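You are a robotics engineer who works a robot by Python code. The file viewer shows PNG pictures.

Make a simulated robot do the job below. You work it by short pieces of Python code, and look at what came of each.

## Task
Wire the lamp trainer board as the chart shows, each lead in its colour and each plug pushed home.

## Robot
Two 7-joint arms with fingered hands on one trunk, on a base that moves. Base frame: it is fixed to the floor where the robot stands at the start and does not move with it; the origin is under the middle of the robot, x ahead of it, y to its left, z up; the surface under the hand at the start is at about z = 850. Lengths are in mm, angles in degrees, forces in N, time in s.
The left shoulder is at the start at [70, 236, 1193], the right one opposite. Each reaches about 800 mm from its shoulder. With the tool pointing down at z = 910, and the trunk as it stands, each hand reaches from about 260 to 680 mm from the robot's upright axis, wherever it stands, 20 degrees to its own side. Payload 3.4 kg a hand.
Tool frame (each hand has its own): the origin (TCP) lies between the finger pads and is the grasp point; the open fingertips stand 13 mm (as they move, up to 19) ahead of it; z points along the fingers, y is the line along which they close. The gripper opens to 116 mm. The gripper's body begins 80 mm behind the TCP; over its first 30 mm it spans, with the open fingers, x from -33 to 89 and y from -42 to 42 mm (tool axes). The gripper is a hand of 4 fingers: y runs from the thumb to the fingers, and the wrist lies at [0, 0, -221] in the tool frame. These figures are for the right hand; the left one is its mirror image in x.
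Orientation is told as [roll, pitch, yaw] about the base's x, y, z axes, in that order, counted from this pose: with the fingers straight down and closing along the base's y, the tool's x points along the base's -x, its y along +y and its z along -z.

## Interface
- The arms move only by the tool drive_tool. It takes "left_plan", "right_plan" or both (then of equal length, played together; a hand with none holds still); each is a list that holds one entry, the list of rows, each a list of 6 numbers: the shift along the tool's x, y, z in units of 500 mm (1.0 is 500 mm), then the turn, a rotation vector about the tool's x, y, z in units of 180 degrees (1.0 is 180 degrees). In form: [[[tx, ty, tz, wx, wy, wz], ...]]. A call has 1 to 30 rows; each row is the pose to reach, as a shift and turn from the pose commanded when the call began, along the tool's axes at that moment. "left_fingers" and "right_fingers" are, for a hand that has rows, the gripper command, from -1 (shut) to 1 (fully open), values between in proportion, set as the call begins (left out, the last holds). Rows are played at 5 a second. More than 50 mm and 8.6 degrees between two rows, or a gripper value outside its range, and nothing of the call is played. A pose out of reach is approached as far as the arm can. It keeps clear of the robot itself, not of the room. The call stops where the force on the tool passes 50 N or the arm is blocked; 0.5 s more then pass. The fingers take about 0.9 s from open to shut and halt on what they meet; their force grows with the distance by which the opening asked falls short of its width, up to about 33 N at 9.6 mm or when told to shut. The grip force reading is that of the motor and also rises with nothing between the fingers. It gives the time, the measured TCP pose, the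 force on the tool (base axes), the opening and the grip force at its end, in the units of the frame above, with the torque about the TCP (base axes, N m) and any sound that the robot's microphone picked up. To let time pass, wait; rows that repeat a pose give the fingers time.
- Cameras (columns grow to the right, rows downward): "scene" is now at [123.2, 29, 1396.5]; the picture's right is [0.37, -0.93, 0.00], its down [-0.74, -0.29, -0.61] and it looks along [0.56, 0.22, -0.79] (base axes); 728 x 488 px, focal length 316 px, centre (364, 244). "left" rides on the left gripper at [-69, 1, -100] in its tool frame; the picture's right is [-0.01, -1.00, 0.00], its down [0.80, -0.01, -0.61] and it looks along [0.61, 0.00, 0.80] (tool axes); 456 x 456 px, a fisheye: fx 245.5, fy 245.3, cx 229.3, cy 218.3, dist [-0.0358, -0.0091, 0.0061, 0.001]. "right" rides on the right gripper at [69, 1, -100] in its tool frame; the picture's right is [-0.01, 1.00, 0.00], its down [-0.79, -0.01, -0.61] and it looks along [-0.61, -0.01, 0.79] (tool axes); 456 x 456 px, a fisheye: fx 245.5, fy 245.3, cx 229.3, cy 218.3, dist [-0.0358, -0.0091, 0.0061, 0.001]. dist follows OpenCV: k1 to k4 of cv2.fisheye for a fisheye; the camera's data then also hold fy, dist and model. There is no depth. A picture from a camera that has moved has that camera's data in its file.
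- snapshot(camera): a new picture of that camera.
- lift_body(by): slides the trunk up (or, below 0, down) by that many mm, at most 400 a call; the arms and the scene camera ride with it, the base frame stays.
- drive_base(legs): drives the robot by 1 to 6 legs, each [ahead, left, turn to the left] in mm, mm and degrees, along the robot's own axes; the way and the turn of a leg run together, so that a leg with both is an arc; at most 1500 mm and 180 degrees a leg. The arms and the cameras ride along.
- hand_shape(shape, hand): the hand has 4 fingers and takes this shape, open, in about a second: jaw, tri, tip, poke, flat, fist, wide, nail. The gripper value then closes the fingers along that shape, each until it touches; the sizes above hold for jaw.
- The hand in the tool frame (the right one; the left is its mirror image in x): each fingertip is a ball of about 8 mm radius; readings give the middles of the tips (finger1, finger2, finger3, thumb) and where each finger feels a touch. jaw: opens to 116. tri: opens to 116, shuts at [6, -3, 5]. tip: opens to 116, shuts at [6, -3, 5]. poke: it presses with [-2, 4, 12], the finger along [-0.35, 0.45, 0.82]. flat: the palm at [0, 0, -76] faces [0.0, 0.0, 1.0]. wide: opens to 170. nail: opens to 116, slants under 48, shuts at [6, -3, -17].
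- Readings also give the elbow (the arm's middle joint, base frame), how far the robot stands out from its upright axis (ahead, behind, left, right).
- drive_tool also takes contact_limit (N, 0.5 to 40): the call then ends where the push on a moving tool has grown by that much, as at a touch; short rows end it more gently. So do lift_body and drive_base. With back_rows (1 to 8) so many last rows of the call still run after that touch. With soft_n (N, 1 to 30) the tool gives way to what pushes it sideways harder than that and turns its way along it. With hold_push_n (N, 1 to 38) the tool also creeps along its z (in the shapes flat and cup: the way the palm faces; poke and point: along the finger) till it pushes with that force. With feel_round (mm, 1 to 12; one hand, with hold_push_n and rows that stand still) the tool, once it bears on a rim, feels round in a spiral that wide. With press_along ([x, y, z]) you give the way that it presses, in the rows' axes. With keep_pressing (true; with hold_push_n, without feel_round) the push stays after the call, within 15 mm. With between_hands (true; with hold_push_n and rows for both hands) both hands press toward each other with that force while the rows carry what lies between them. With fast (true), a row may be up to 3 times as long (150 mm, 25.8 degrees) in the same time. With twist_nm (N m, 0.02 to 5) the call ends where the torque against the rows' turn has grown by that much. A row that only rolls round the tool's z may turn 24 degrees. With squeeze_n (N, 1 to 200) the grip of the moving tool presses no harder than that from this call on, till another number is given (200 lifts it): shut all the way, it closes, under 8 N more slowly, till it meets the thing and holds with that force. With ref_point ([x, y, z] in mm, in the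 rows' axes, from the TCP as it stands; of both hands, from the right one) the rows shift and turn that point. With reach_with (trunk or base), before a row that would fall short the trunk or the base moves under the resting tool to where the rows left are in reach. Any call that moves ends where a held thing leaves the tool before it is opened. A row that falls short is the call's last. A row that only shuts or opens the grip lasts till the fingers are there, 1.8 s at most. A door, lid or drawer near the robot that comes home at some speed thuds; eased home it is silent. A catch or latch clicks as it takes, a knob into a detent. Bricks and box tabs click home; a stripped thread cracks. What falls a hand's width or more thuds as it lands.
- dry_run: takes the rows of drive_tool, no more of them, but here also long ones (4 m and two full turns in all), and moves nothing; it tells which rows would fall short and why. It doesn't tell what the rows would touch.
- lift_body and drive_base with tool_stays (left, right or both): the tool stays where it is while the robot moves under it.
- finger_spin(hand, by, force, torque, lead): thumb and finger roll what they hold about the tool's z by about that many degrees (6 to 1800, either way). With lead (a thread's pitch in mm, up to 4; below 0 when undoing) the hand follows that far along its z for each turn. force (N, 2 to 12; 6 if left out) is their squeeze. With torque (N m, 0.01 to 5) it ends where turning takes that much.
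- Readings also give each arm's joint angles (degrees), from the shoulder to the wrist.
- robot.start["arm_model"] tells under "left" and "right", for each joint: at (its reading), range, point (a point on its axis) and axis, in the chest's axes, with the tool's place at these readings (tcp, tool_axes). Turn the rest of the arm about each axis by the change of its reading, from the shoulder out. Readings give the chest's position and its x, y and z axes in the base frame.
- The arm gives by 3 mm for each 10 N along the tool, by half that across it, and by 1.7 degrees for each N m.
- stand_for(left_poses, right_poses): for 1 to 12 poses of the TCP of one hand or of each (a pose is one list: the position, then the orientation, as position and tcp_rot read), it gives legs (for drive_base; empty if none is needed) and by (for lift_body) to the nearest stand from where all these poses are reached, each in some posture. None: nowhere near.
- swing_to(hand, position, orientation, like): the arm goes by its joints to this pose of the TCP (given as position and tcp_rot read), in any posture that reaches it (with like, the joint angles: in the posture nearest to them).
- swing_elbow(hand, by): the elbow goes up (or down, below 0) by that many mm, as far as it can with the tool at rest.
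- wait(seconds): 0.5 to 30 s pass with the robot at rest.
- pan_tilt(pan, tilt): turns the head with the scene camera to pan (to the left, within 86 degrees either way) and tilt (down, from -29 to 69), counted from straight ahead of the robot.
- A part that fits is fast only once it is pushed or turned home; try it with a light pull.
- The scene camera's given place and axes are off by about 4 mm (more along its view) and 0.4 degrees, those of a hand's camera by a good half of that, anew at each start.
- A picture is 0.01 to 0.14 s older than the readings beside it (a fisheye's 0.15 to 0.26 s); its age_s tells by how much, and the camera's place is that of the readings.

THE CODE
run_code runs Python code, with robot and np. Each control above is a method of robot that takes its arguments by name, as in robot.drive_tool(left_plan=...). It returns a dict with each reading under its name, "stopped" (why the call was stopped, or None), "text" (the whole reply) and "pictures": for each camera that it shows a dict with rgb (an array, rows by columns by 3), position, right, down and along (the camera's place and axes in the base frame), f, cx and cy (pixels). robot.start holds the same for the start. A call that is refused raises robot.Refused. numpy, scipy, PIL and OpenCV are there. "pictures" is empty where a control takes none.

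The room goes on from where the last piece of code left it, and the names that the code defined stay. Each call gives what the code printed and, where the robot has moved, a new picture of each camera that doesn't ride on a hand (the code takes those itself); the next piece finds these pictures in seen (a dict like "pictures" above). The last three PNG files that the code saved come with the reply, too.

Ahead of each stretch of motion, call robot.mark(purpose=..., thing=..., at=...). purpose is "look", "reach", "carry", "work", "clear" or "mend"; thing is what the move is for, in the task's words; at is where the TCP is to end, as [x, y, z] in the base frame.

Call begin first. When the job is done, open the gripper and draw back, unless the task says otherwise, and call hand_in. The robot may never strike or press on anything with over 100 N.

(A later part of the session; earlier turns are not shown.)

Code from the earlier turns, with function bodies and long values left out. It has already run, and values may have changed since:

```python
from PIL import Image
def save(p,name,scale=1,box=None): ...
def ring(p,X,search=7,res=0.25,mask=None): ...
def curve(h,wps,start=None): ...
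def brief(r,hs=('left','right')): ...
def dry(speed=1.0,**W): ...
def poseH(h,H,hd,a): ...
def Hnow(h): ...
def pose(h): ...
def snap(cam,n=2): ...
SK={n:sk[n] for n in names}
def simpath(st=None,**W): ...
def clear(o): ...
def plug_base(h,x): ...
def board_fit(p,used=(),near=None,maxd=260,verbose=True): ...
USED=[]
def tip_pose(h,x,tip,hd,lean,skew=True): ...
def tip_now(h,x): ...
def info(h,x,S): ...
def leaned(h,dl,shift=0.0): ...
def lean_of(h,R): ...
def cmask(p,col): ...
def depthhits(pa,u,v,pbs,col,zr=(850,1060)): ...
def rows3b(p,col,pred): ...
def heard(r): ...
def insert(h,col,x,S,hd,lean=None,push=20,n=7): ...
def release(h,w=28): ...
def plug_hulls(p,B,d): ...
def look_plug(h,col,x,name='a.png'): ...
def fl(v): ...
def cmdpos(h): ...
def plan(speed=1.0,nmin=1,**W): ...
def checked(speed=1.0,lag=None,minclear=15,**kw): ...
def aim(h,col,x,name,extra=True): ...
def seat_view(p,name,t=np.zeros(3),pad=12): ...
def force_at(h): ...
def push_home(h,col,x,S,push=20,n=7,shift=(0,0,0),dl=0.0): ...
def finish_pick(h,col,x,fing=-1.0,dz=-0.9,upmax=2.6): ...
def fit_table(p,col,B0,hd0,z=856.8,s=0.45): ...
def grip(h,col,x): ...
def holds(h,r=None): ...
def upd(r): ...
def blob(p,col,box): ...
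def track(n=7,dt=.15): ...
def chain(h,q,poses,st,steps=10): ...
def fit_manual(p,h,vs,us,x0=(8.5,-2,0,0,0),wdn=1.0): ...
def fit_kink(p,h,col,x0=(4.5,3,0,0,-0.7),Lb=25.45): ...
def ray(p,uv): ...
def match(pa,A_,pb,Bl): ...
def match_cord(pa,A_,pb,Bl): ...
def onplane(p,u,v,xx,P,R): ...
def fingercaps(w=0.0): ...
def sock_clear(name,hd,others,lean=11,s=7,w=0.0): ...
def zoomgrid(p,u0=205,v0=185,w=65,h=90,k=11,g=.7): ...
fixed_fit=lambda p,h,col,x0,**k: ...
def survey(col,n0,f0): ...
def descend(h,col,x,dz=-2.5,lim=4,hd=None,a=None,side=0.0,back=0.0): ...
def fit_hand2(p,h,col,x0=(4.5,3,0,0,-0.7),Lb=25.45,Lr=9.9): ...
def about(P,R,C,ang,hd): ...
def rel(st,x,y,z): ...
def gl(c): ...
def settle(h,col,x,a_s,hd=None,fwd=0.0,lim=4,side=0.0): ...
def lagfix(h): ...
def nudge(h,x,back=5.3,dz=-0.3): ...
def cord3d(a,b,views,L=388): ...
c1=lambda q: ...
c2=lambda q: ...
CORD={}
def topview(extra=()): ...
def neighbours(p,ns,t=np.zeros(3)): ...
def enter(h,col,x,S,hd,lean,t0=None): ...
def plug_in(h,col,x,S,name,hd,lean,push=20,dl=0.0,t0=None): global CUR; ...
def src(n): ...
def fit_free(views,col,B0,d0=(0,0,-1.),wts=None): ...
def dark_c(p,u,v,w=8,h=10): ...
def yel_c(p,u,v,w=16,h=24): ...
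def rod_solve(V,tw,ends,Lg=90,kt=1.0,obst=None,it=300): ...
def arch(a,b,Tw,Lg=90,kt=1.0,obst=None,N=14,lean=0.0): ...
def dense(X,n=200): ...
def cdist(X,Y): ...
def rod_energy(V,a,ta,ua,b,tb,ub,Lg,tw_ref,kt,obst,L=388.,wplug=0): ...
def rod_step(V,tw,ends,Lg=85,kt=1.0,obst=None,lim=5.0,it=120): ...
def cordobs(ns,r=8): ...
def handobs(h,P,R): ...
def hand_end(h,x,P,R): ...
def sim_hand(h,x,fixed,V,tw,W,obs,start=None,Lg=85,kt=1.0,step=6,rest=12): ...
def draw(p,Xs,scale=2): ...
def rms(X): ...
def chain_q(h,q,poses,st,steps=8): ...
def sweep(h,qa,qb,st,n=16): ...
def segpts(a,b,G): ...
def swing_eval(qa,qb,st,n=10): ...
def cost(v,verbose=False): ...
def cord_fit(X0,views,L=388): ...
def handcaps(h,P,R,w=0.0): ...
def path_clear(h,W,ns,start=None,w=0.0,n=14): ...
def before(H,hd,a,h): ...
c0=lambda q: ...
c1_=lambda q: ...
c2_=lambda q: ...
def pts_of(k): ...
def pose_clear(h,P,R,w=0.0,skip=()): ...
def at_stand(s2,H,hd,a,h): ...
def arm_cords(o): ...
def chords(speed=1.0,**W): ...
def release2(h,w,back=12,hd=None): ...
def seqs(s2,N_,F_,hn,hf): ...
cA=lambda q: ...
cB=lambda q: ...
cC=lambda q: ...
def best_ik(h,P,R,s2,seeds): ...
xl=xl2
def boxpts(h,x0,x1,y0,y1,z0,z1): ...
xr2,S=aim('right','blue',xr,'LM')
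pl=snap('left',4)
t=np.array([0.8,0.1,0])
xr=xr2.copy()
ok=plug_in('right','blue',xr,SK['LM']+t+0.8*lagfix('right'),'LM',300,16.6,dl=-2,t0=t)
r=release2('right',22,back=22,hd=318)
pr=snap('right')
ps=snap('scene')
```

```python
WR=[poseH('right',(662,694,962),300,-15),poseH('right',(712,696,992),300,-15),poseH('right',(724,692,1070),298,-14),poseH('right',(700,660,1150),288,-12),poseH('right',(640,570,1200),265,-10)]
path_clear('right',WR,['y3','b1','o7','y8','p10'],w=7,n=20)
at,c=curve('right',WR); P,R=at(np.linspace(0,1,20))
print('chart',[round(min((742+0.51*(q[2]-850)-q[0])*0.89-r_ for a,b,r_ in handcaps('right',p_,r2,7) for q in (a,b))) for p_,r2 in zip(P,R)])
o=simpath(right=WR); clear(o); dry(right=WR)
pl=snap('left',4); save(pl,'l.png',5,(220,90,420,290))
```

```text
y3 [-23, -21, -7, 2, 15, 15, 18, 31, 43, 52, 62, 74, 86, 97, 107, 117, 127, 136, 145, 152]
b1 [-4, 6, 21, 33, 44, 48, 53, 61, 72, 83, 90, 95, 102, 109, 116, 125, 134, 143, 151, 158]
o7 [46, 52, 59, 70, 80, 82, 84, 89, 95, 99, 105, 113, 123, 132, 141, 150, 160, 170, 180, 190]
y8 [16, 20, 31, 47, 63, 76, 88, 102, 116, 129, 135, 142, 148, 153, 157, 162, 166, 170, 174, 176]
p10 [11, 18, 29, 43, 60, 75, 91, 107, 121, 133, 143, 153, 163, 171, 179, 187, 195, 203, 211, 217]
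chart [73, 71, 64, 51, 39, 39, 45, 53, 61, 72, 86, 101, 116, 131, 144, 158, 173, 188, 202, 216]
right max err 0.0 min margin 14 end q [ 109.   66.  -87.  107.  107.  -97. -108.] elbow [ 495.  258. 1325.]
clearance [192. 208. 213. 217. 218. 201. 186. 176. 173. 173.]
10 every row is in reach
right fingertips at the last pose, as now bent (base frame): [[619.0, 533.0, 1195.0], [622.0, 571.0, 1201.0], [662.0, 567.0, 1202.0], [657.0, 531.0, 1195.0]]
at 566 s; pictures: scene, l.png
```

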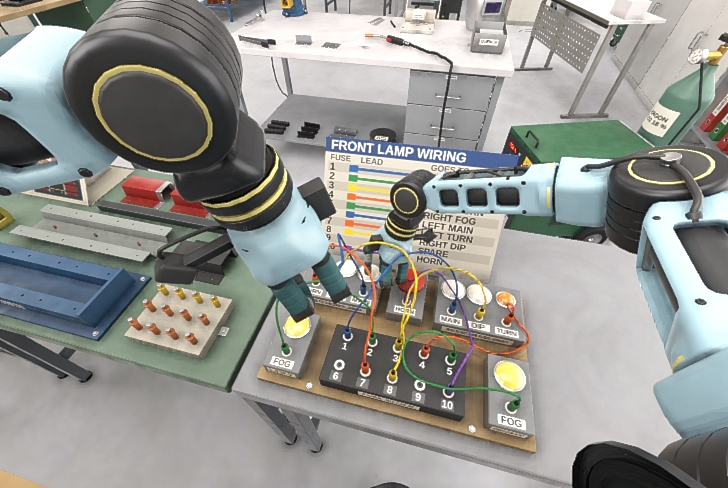

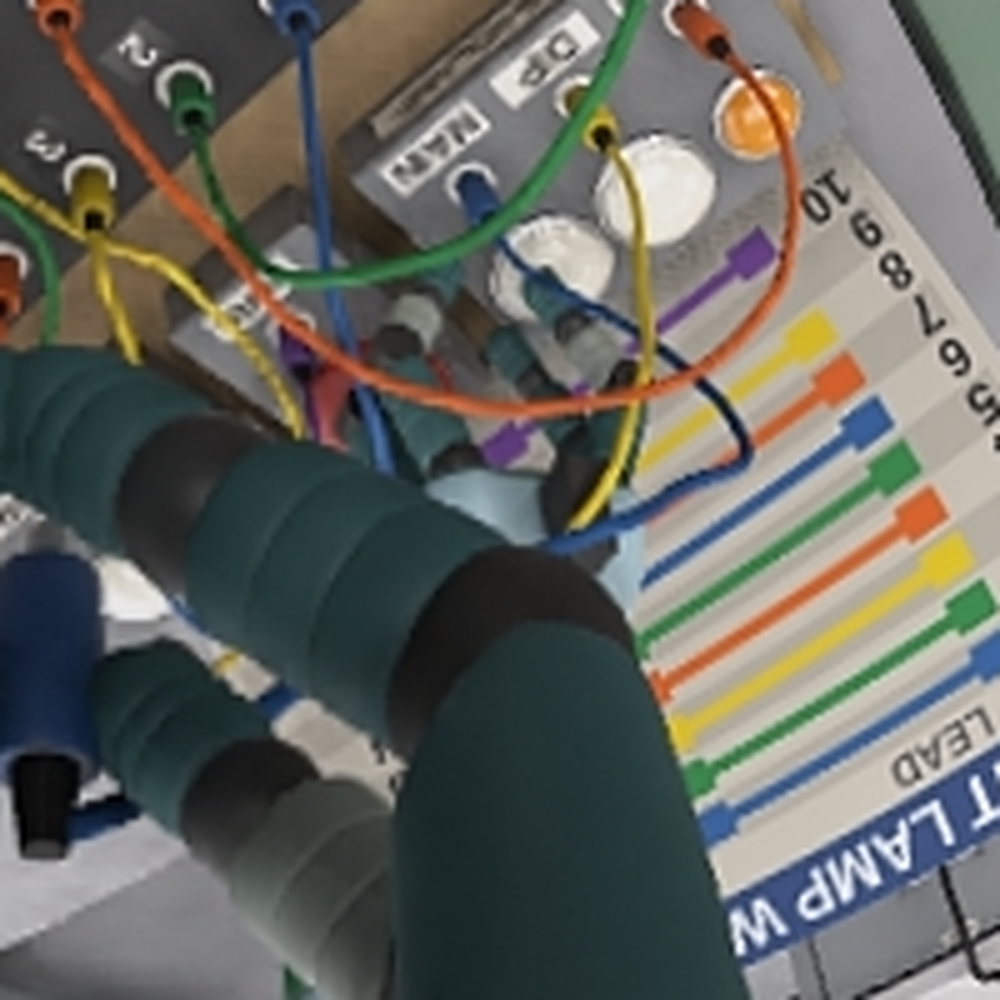

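```python
robot.mark(purpose="clear", thing="blue plug in LEFT MAIN", at=fl(WR[-1][0]))
r=checked(speed=0.7,right=WR); print(heard(r))
pr=snap('right',4); pl=snap('left',4); ps=snap('scene',4); save(ps,'s.png',4,(230,130,530,400)); save(pr,'h.png',2); save(pl,'l.png',5,(220,90,420,290))
```

```text
right [639.8, 549.9, 1201.4] [-0.1, -10.0, 85.3] F [-1.0, 0.2, 0.0] w 22.7 g 0.1 q [127.0, 66.0, -108.0, 107.0, 112.0, -91.0, -110.0]
t 570.5 stopped None chest [123.6, 613.5, 1280.9] ['left_touch: [-, [19.1, 6.3, 4.6], [18.9, -7.5, 5.4], -]', "right joints allow a turn about the tool's z of: [290.0, -60.0]"]
[]
at 571 s; pictures: scene, s.png, h.png, l.png
```

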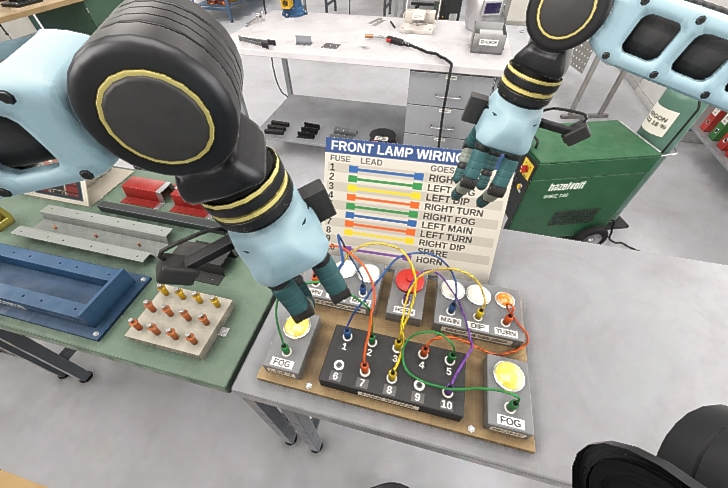

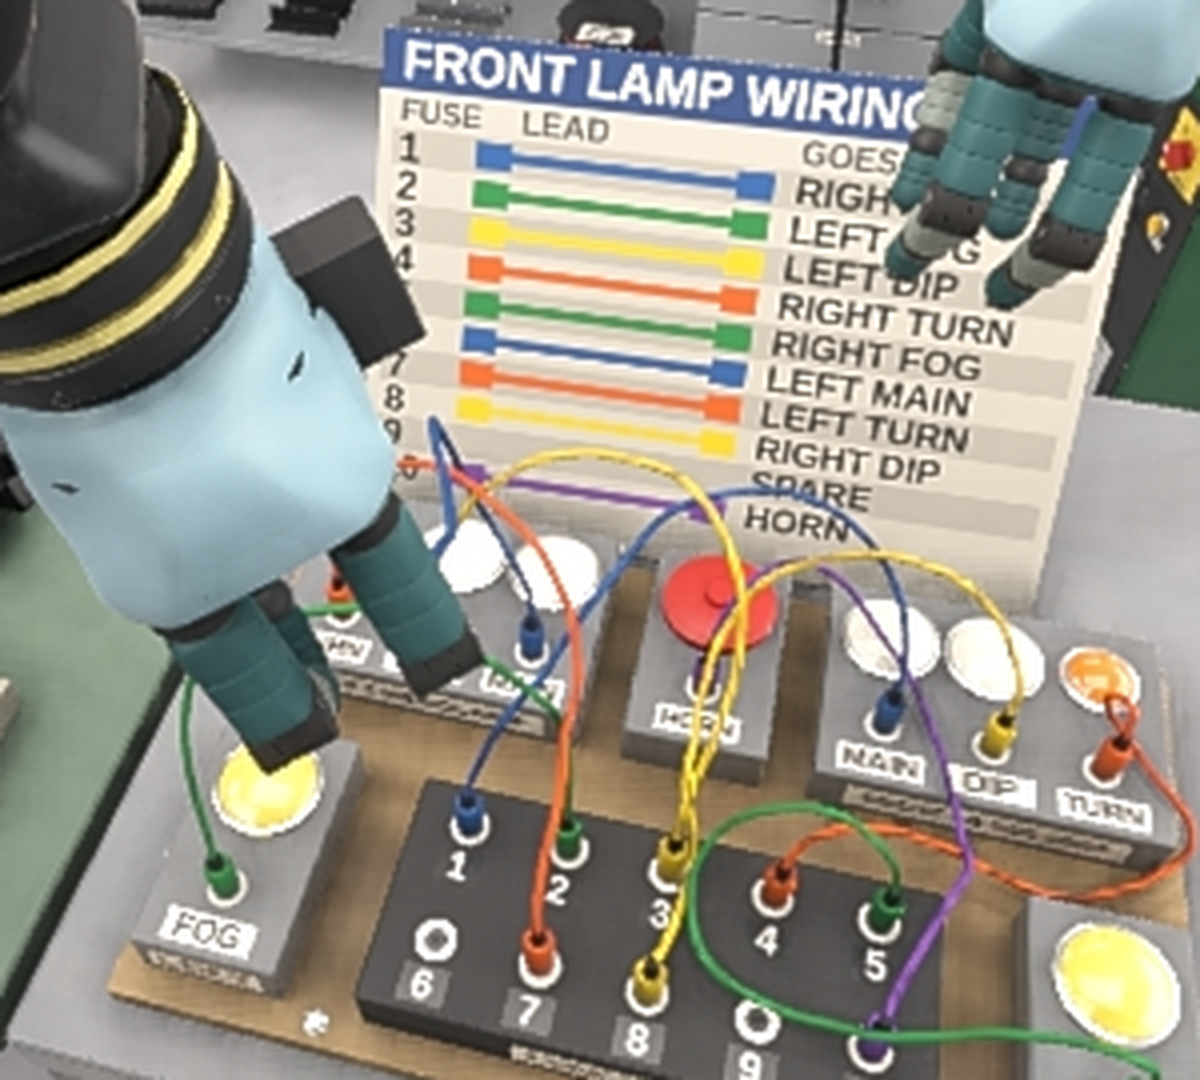

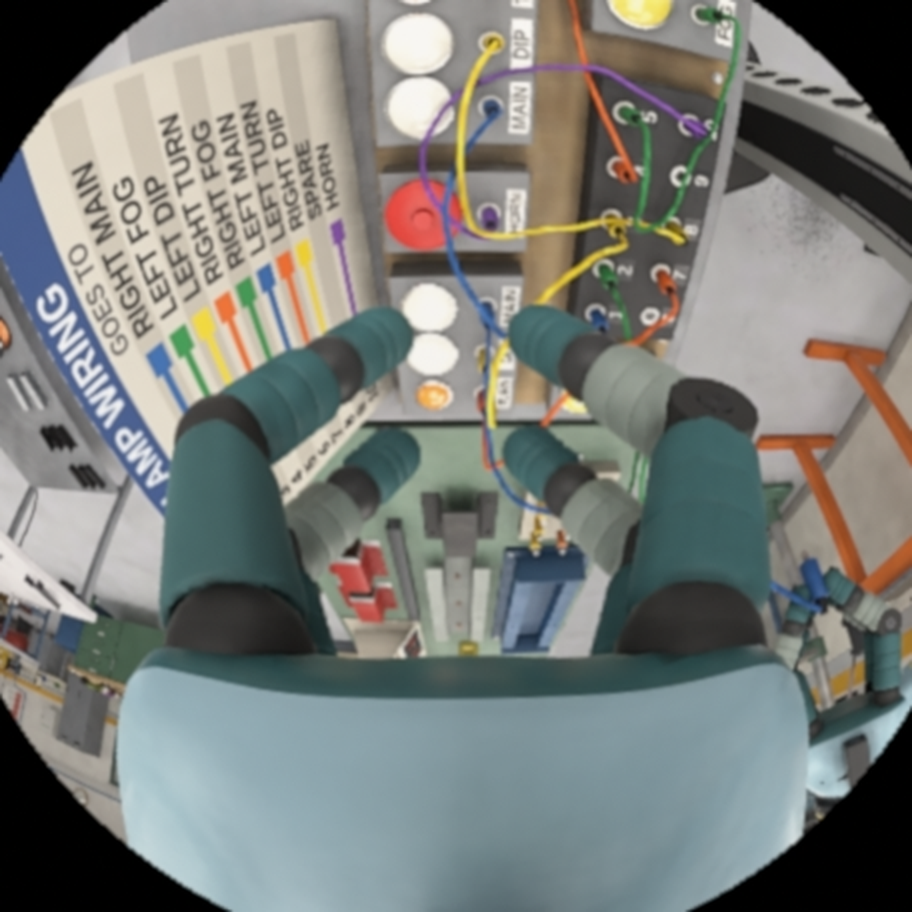

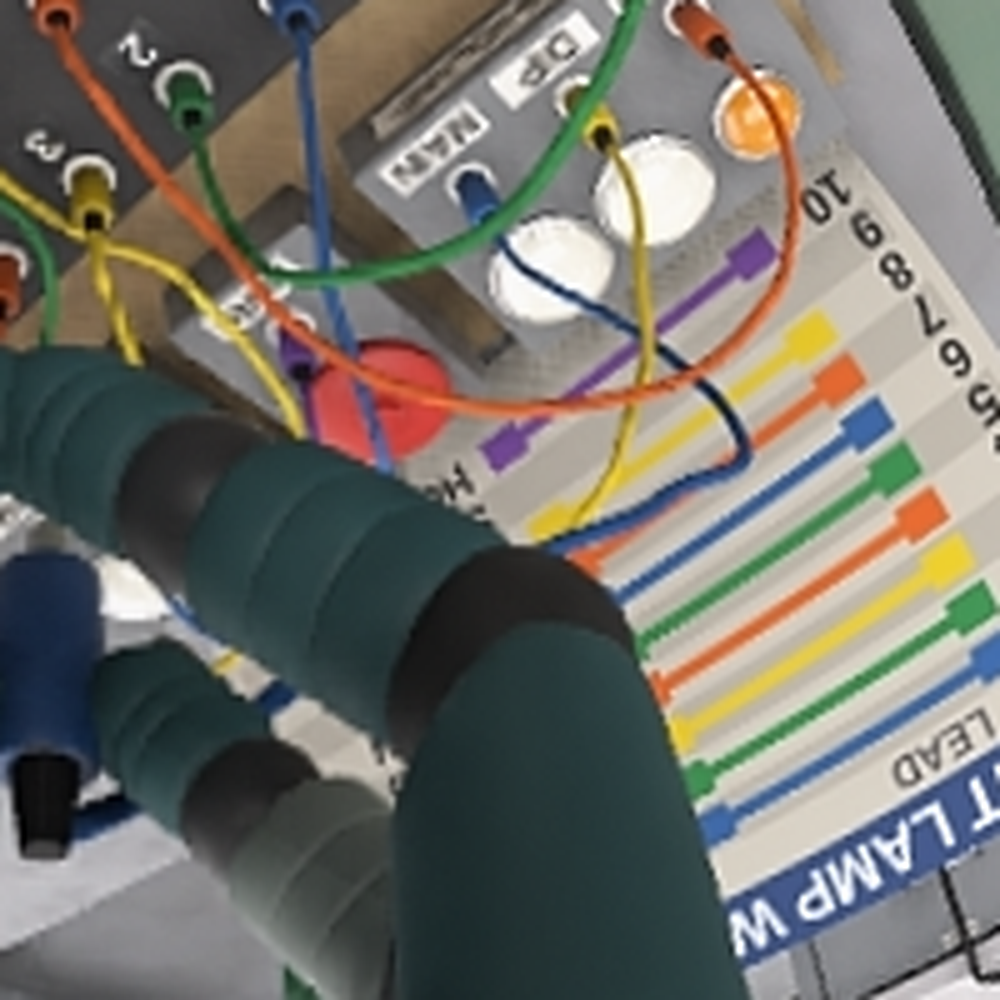

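```python
xl2,e=fit_hand2(pl,'left','blue',xl); print(xl2,e)
Bl,dl_=plug_base('left',xl); a_=SK['LM']+[0,0,35.2]; b_=Bl-dl_*9.9
qs=np.array([(528,605),(510,560),(480,510),(450,455),(435,422),(440,470),(450,525),(435,555)],float)/4+[230,130]-.375
ql=np.array([(505,245),(540,280),(600,312),(680,355),(725,400),(745,440),(735,465),(660,500),(570,540),(110,815)],float)/5+[220,90]-.4
qr_=np.array([(487,385),(487,430),(495,475),(515,500),(545,511),(785,592),(810,606)],float)/2-.25
X0=dense(np.array([a_,a_+[0,15,50],[620,760,1060],[560,760,1120],[490,720,1190],b_]),70)
Xb,e=cord_fit(X0,[(ps,qs),(pl,ql),(pr,qr_)]); print(e); print(np.round(Xb[::5]))
Image.fromarray(np.hstack([np.array(draw(pl,[Xb,CORD['y3'],CORD['o7'],CORD['g2']],2)),np.array(draw(pr,[Xb,CORD['y3'],CORD['o7'],CORD['g2']],2))])).save('b.png')
for hd_ in (115,124,135):
    P,R=tip_pose('left',xl,SK['6']-[0,0,10],hd_,15); print(hd_,pose_clear('left',P,R))
print(np.round(CORD['g2'][::5]))
```

```text
[ 5.88 -1.61 -0.13 -1.22 -0.7 ] [-0.02  0.12 -0.66 12.  ]
0.27616003966258773
[[ 628.  708.  935.]
 [ 631.  715.  965.]
 [ 633.  727.  992.]
 [ 634.  740. 1019.]
 [ 634.  749. 1048.]
 [ 627.  752. 1075.]
 [ 608.  751. 1094.]
 [ 585.  753. 1112.]
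 [ 565.  760. 1133.]
 [ 545.  759. 1152.]
 [ 523.  746. 1165.]
 [ 501.  727. 1178.]
 [ 482.  710. 1194.]
 [ 462.  701. 1211.]]
115 [(28, '1'), (28, 'b1'), (29, '7')]
124 [(27, '7'), (31, '1'), (31, 'o7')]
135 [(23, '7'), (26, 'o7'), (35, '1')]
[[ 519.  673.  934.]
 [ 522.  674.  962.]
 [ 522.  674.  991.]
 [ 520.  678. 1019.]
 [ 517.  689. 1044.]
 [ 517.  709. 1064.]
 [ 519.  733. 1078.]
 [ 520.  760. 1082.]
 [ 517.  789. 1077.]
 [ 512.  813. 1062.]
 [ 506.  829. 1039.]
 [ 498.  836. 1013.]
 [ 488.  836.  985.]
 [ 479.  833.  957.]]
at 571 s; pictures: b.png
```

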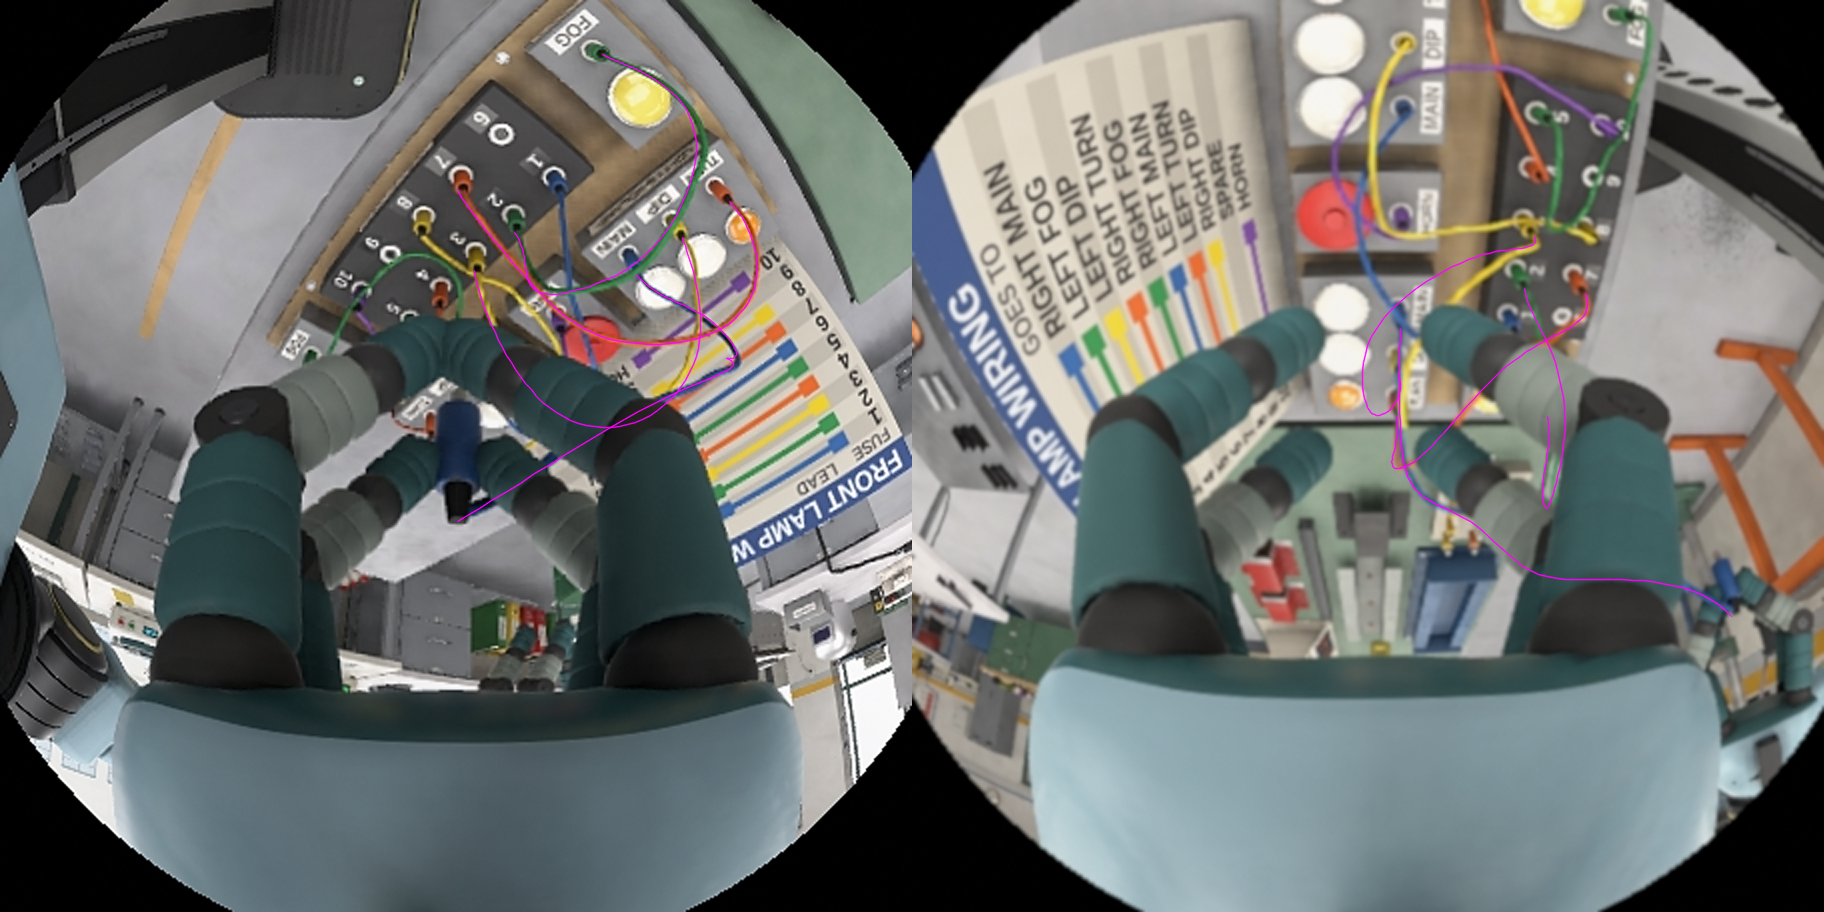

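```python
xl=np.array([6.1,-0.5,-0.3,-1.15,-0.7])
hov=tip_pose('left',xl,SK['6']+[0,0,13],122,15)
WL=[poseH('left',(418,716,1130),123,-14),poseH('left',(420,724,1045),122,-14.5),poseH('left',(452,727,975),122,-15),hov]
path_clear('left',WL,['g2','o7','b1'],n=14)
o=simpath(left=WL); clear(o); arm_cords(o); dry(left=WL)
print([int(a[2]) for a in o['left']])
```

```text
g2 [139, 126, 115, 105, 94, 81, 68, 60, 57, 56, 52, 47, 41, 36]
o7 [199, 188, 177, 164, 149, 133, 117, 102, 87, 72, 58, 46, 36, 32]
b1 [202, 190, 178, 166, 152, 138, 125, 113, 102, 89, 73, 58, 46, 36]
left max err 0.0 min margin 14 end q [  80.   27. -104.  114.   72.  -62.  -82.] elbow [ 279. 1049. 1232.]
clearance [183. 201. 214. 226. 236. 238. 242. 241.]
left arm to cords [117, 80, 57, 31]
8 every row is in reach
left fingertips at the last pose, as now bent (base frame): [[441.0, 754.0, 933.0], [457.0, 721.0, 942.0], [477.0, 733.0, 942.0], [449.0, 759.0, 935.0]]
[23, 17, 14, 14, 15, 21, 26, 29]
at 571 s; pictures: scene
```

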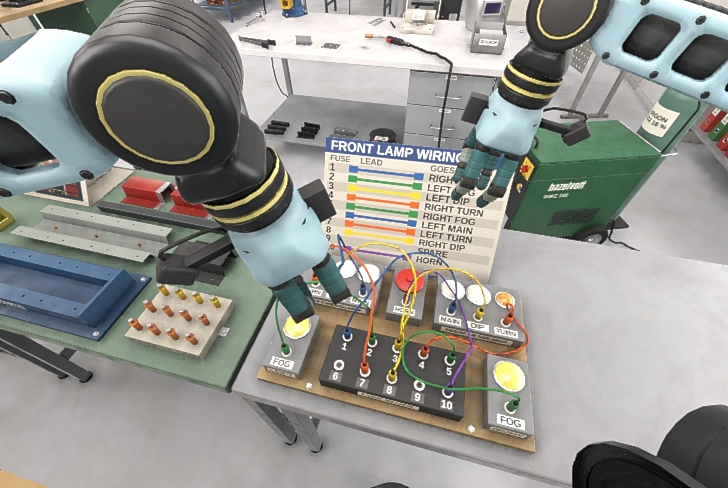

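```python
robot.mark(purpose="carry", thing="blue plug to fuse socket 6", at=fl(hov[0]))
r=checked(speed=0.6,left=WL[:1]+[poseH('left',(424,725,1020),122,-14.5)]); print(heard(r)); holds('left')
pr=snap('right',4); pl=snap('left',4); ps=snap('scene',4); save(ps,'s.png',4,(230,160,530,430)); save(pr,'h.png',2); save(pl,'l.png',2)
print(fit_hand2(pl,'left','blue',xl))
```

```text
left [416.8, 741.0, 1019.6] [-0.2, 14.8, 122.0] F [0.8, -0.3, -0.5] w 0.0 g 32.8 q [93.0, 31.0, -102.0, 128.0, 81.0, -66.0, -74.0]
t 572.6 stopped None chest [122.9, 614.4, 1284.2] ['left_touch: [-, [19.2, 5.9, 5.3], [19.0, -8.3, 4.7], -]', "left joints allow a turn about the tool's z of: [90.0, -250.0]"]
[]
left holds: half gap 7.1, offset 0.1
(array([ 6.14, -0.14,  0.25, -1.15, -0.7 ]), array([-0.02,  0.17, -0.95, 12.  ]))
at 573 s; pictures: scene, s.png, h.png, l.png
```

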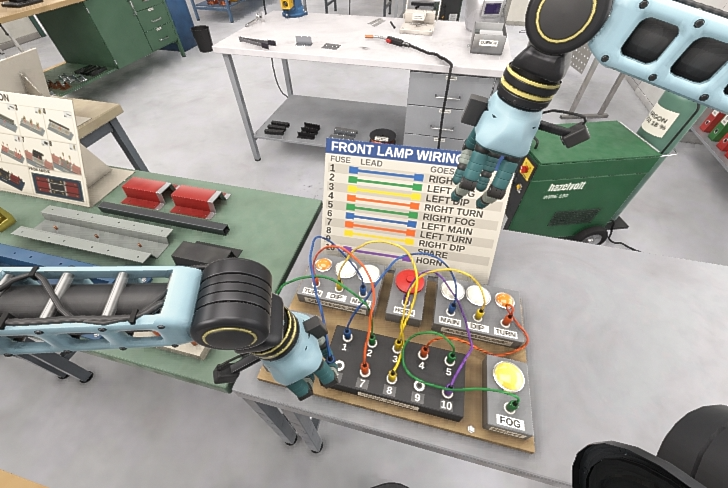

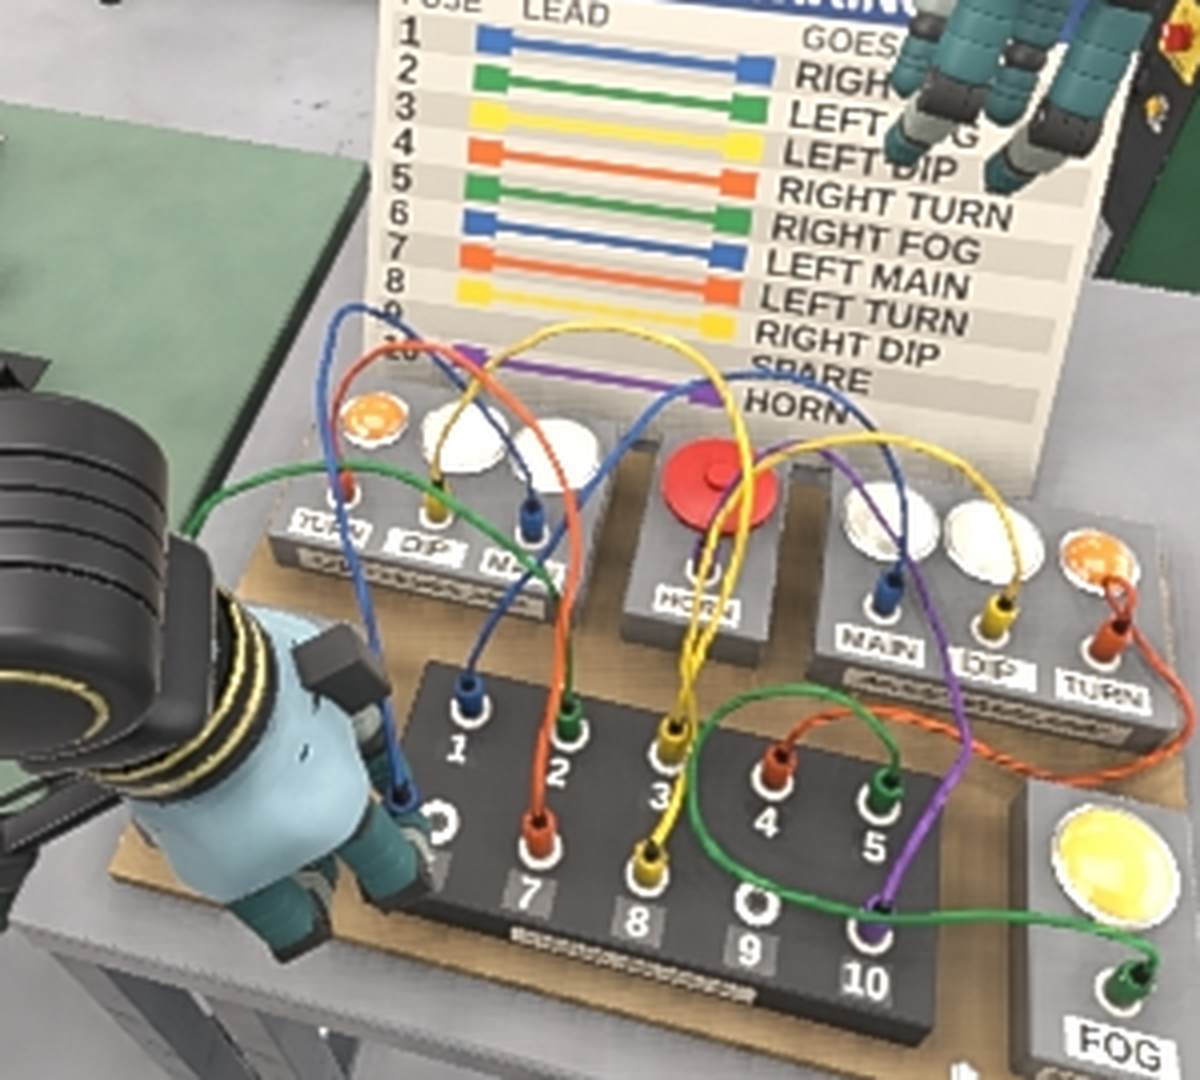

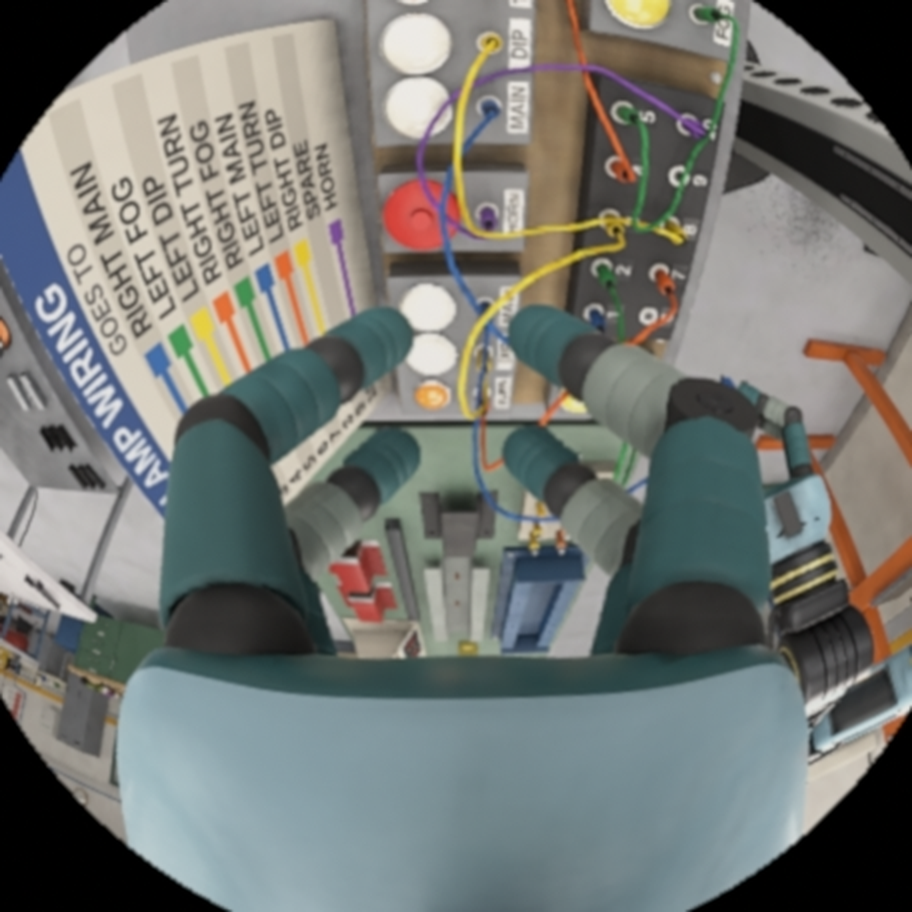

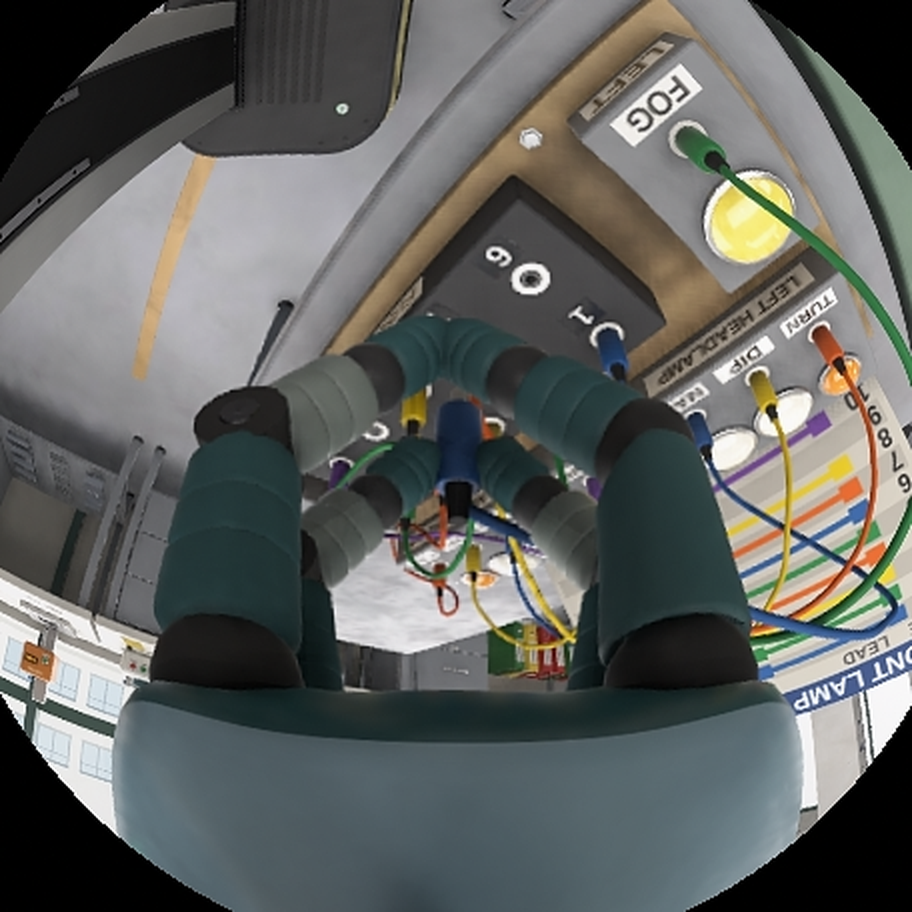

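```python
xl=np.array([6.15,-0.1,0.0,-1.15,-0.7])
t,obs=board_fit(pl,USED)
hov=tip_pose('left',xl,SK['6']+t+[0,0,12]+lagfix('left'),122,15)
r=checked(speed=0.4,left=[poseH('left',(455,727,968),122,-15),hov]); print(heard(r)); holds('left')
xl2,S=aim('left','blue',xl,'6'); print(lagfix('left'))
ps=snap('scene',4); save(ps,'s.png',4,(230,160,530,430))
```

```text
board shift [ 1.56  2.12 -0.01] [('6', 0.93, [-0.1, 0.0])]
left [455.1, 746.4, 944.0] [-0.1, 14.7, 122.0] F [-0.2, 0.3, -0.3] w 0.0 g 33.4 q [85.0, 26.0, -109.0, 114.0, 74.0, -58.0, -80.0]
t 574.3 stopped None chest [123.4, 614.0, 1282.8] ['left_touch: [-, [18.5, 5.3, 4.6], [19.0, -7.9, 4.7], -]', "left joints allow a turn about the tool's z of: [90.0, -300.0]"]
[]
left holds: half gap 6.6, offset -0.2
no rings
[ 6.12  0.68 -0.55 -1.32 -0.7 ] [-0.    0.03 -0.18 12.  ] tip-socket [ 0.94  4.61 14.3 ] axis [-0.018, 0.05, -0.999]
[-0.15  1.32 -0.  ]
at 574 s; pictures: scene, a.png, h.png, s.png
```

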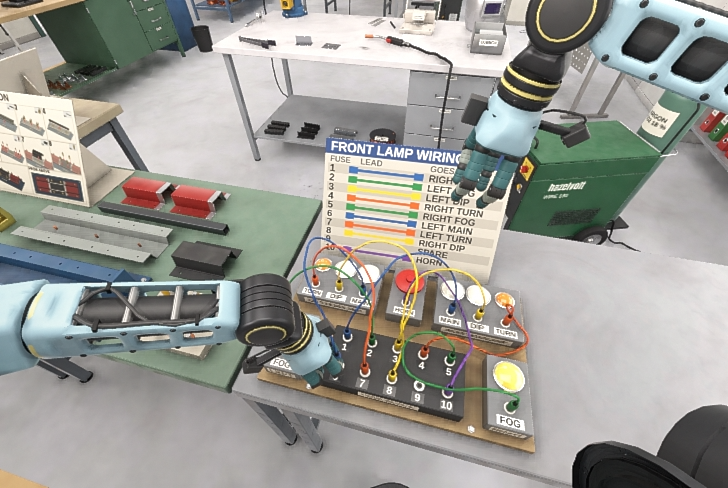

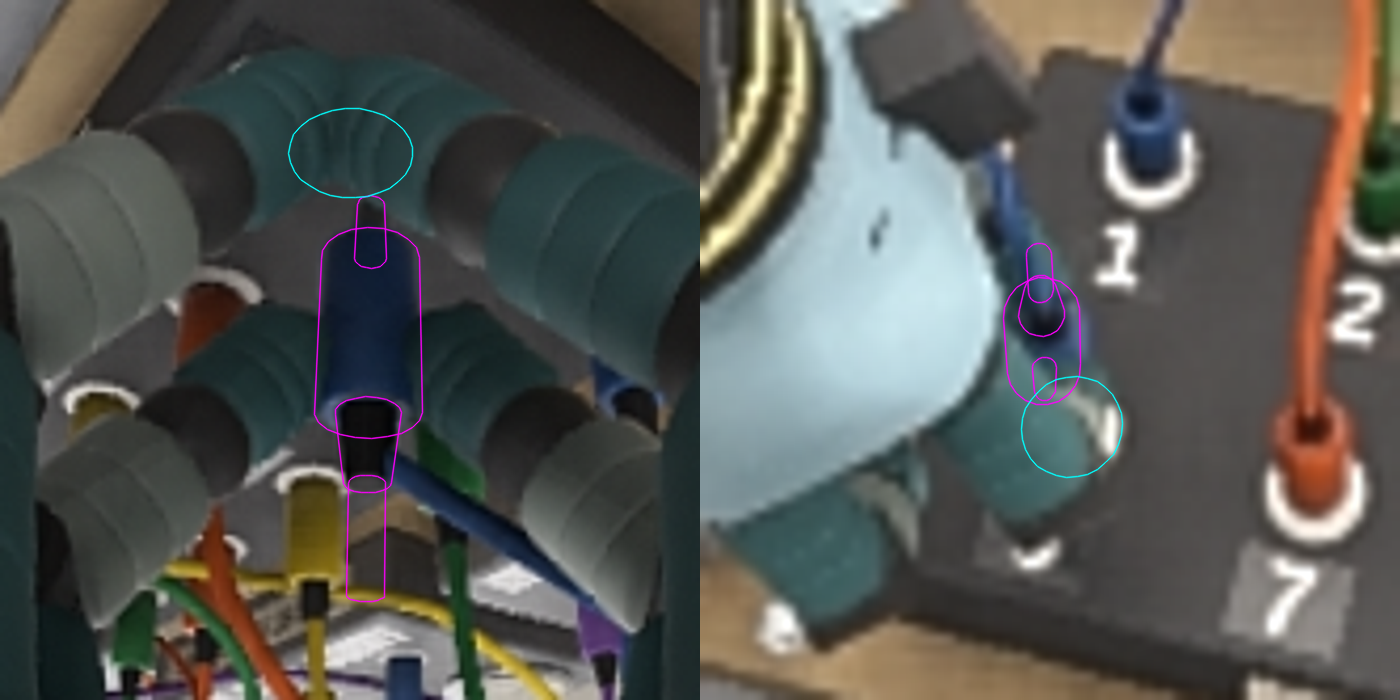

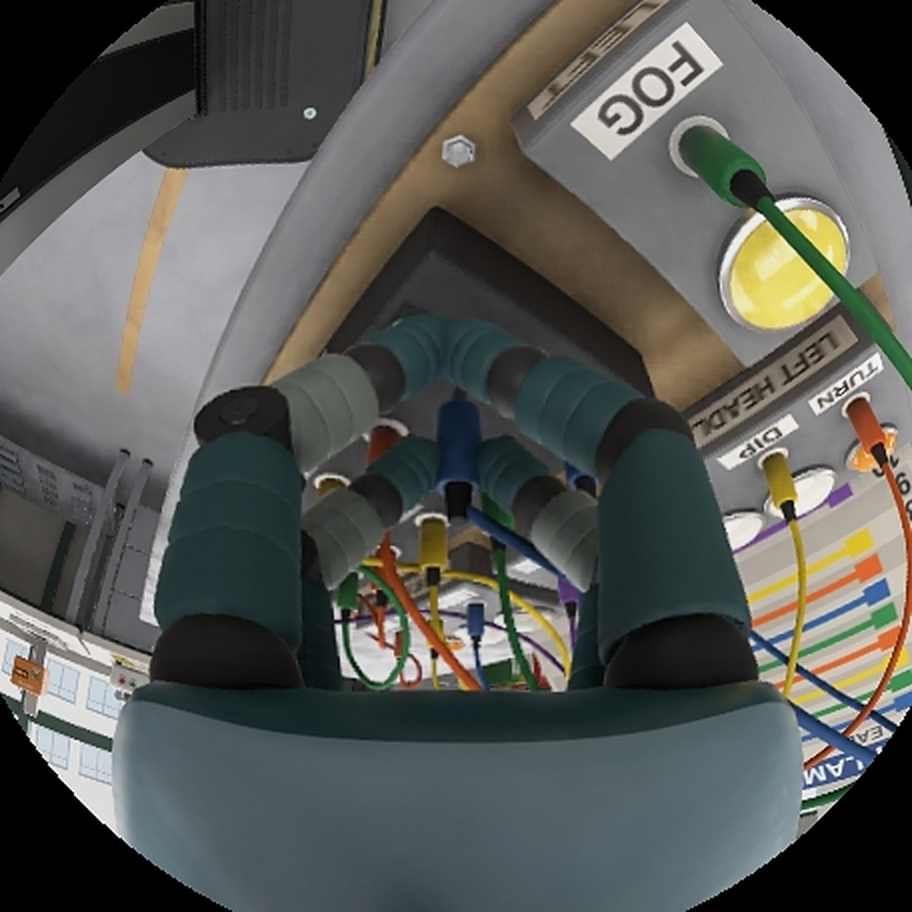

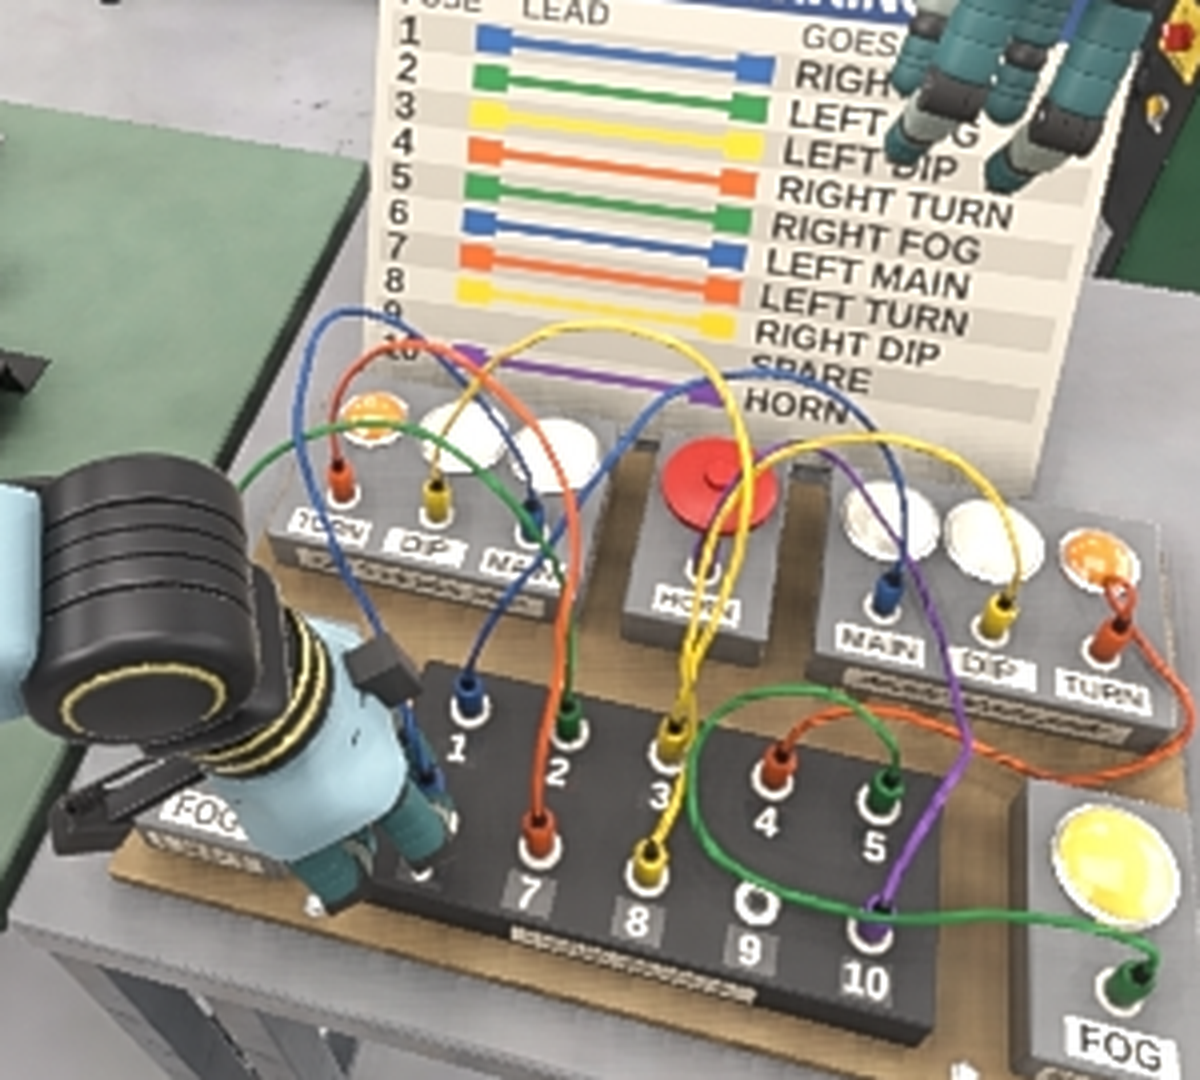

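```python
pl=snap('left',4)
Image.fromarray(np.vstack([neighbours(pl,['LF','7','3','8','LD'],np.zeros(3)),neighbours(pl,['LF','7','3','8','LD'],t)])).save('a.png')
print(t)
```

```text
[ 1.56  2.12 -0.01]
at 574 s; pictures: a.png
```

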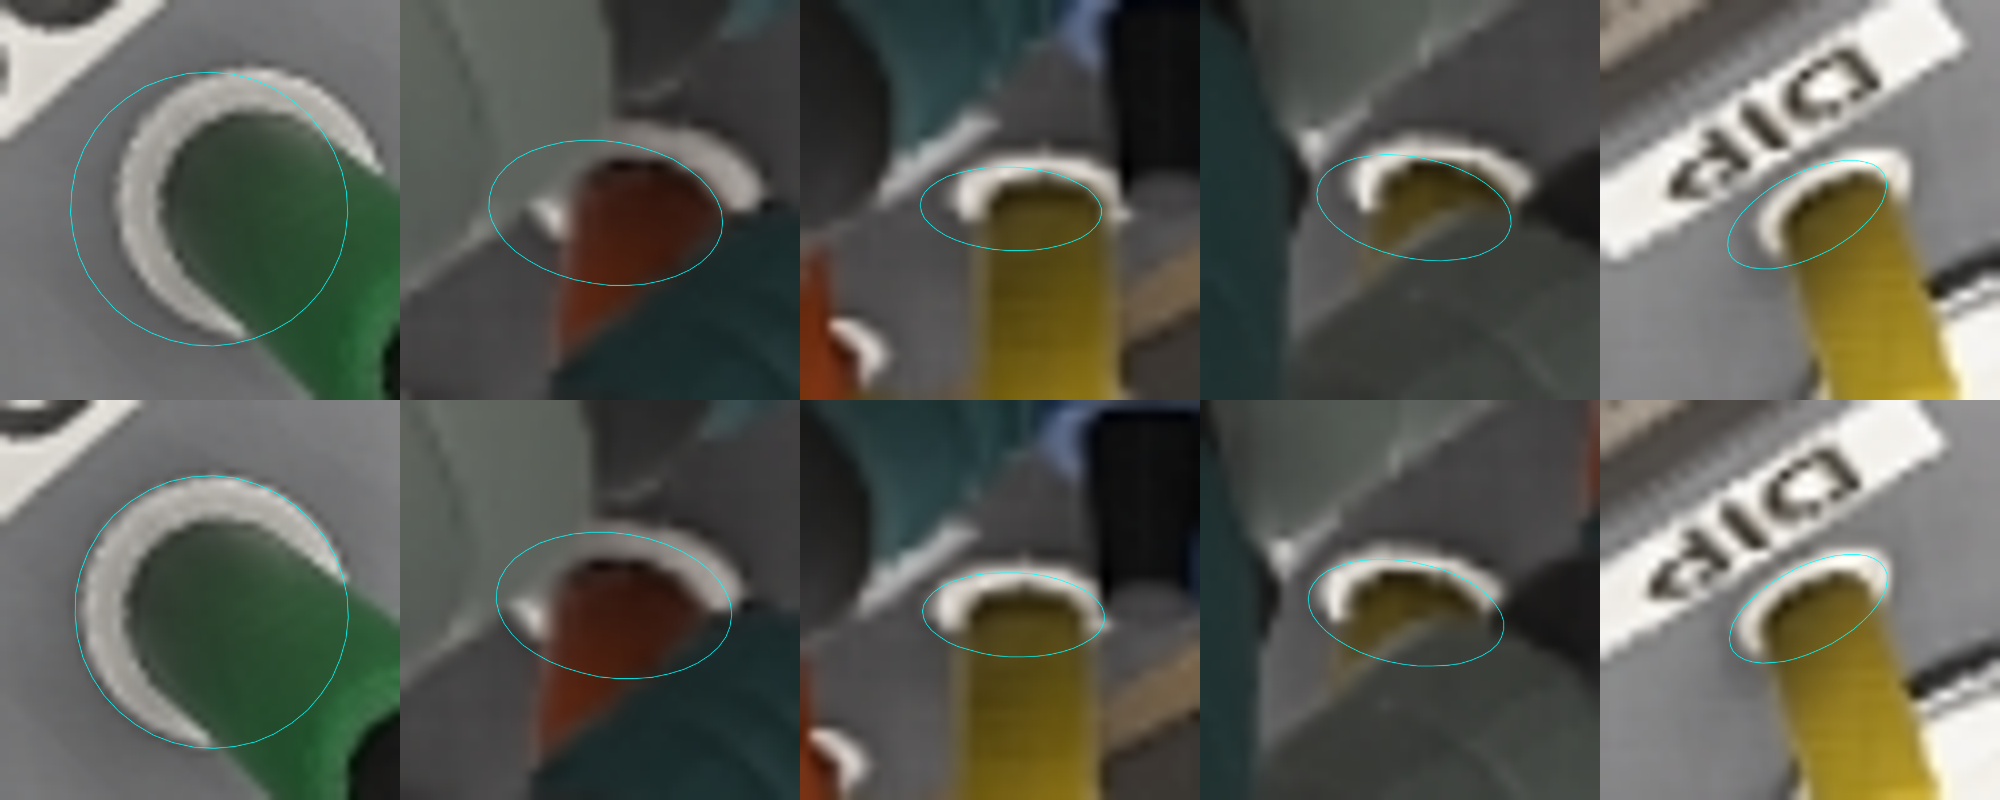

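```python
t=np.array([1.9,2.6,-0.5]); xl=np.array([6.12,0.5,-0.3,-1.25,-0.7])
ok=plug_in('left','blue',xl,SK['6']+t+0.8*lagfix('left'),'6',122,15.6,dl=-2,t0=t); print(ok)
ps=snap('scene',4); save(ps,'s.png',4,(230,160,530,430))
```

```text
no rings
enter [-0.9 -1.9 -3.1] [ 6.68  0.09 -0.06 -1.14 -0.7 ] F [-1.4, -1.4, 2.3] True [] [None, [18.6, 6.0, 5.4], [18.8, -8.0, 4.6], None]
push [-0.2 -1.2 -8.3] [ 7.21  0.05 -0.59 -1.29 -0.7 ] [-0.8, 0.4, 18.9] None ['heard: snap'] push acts 11 mm from the pinch toward the free pair (Fz 18.9) lean 14.6
True
at 578 s; pictures: scene, b.png, a.png, s.png
```

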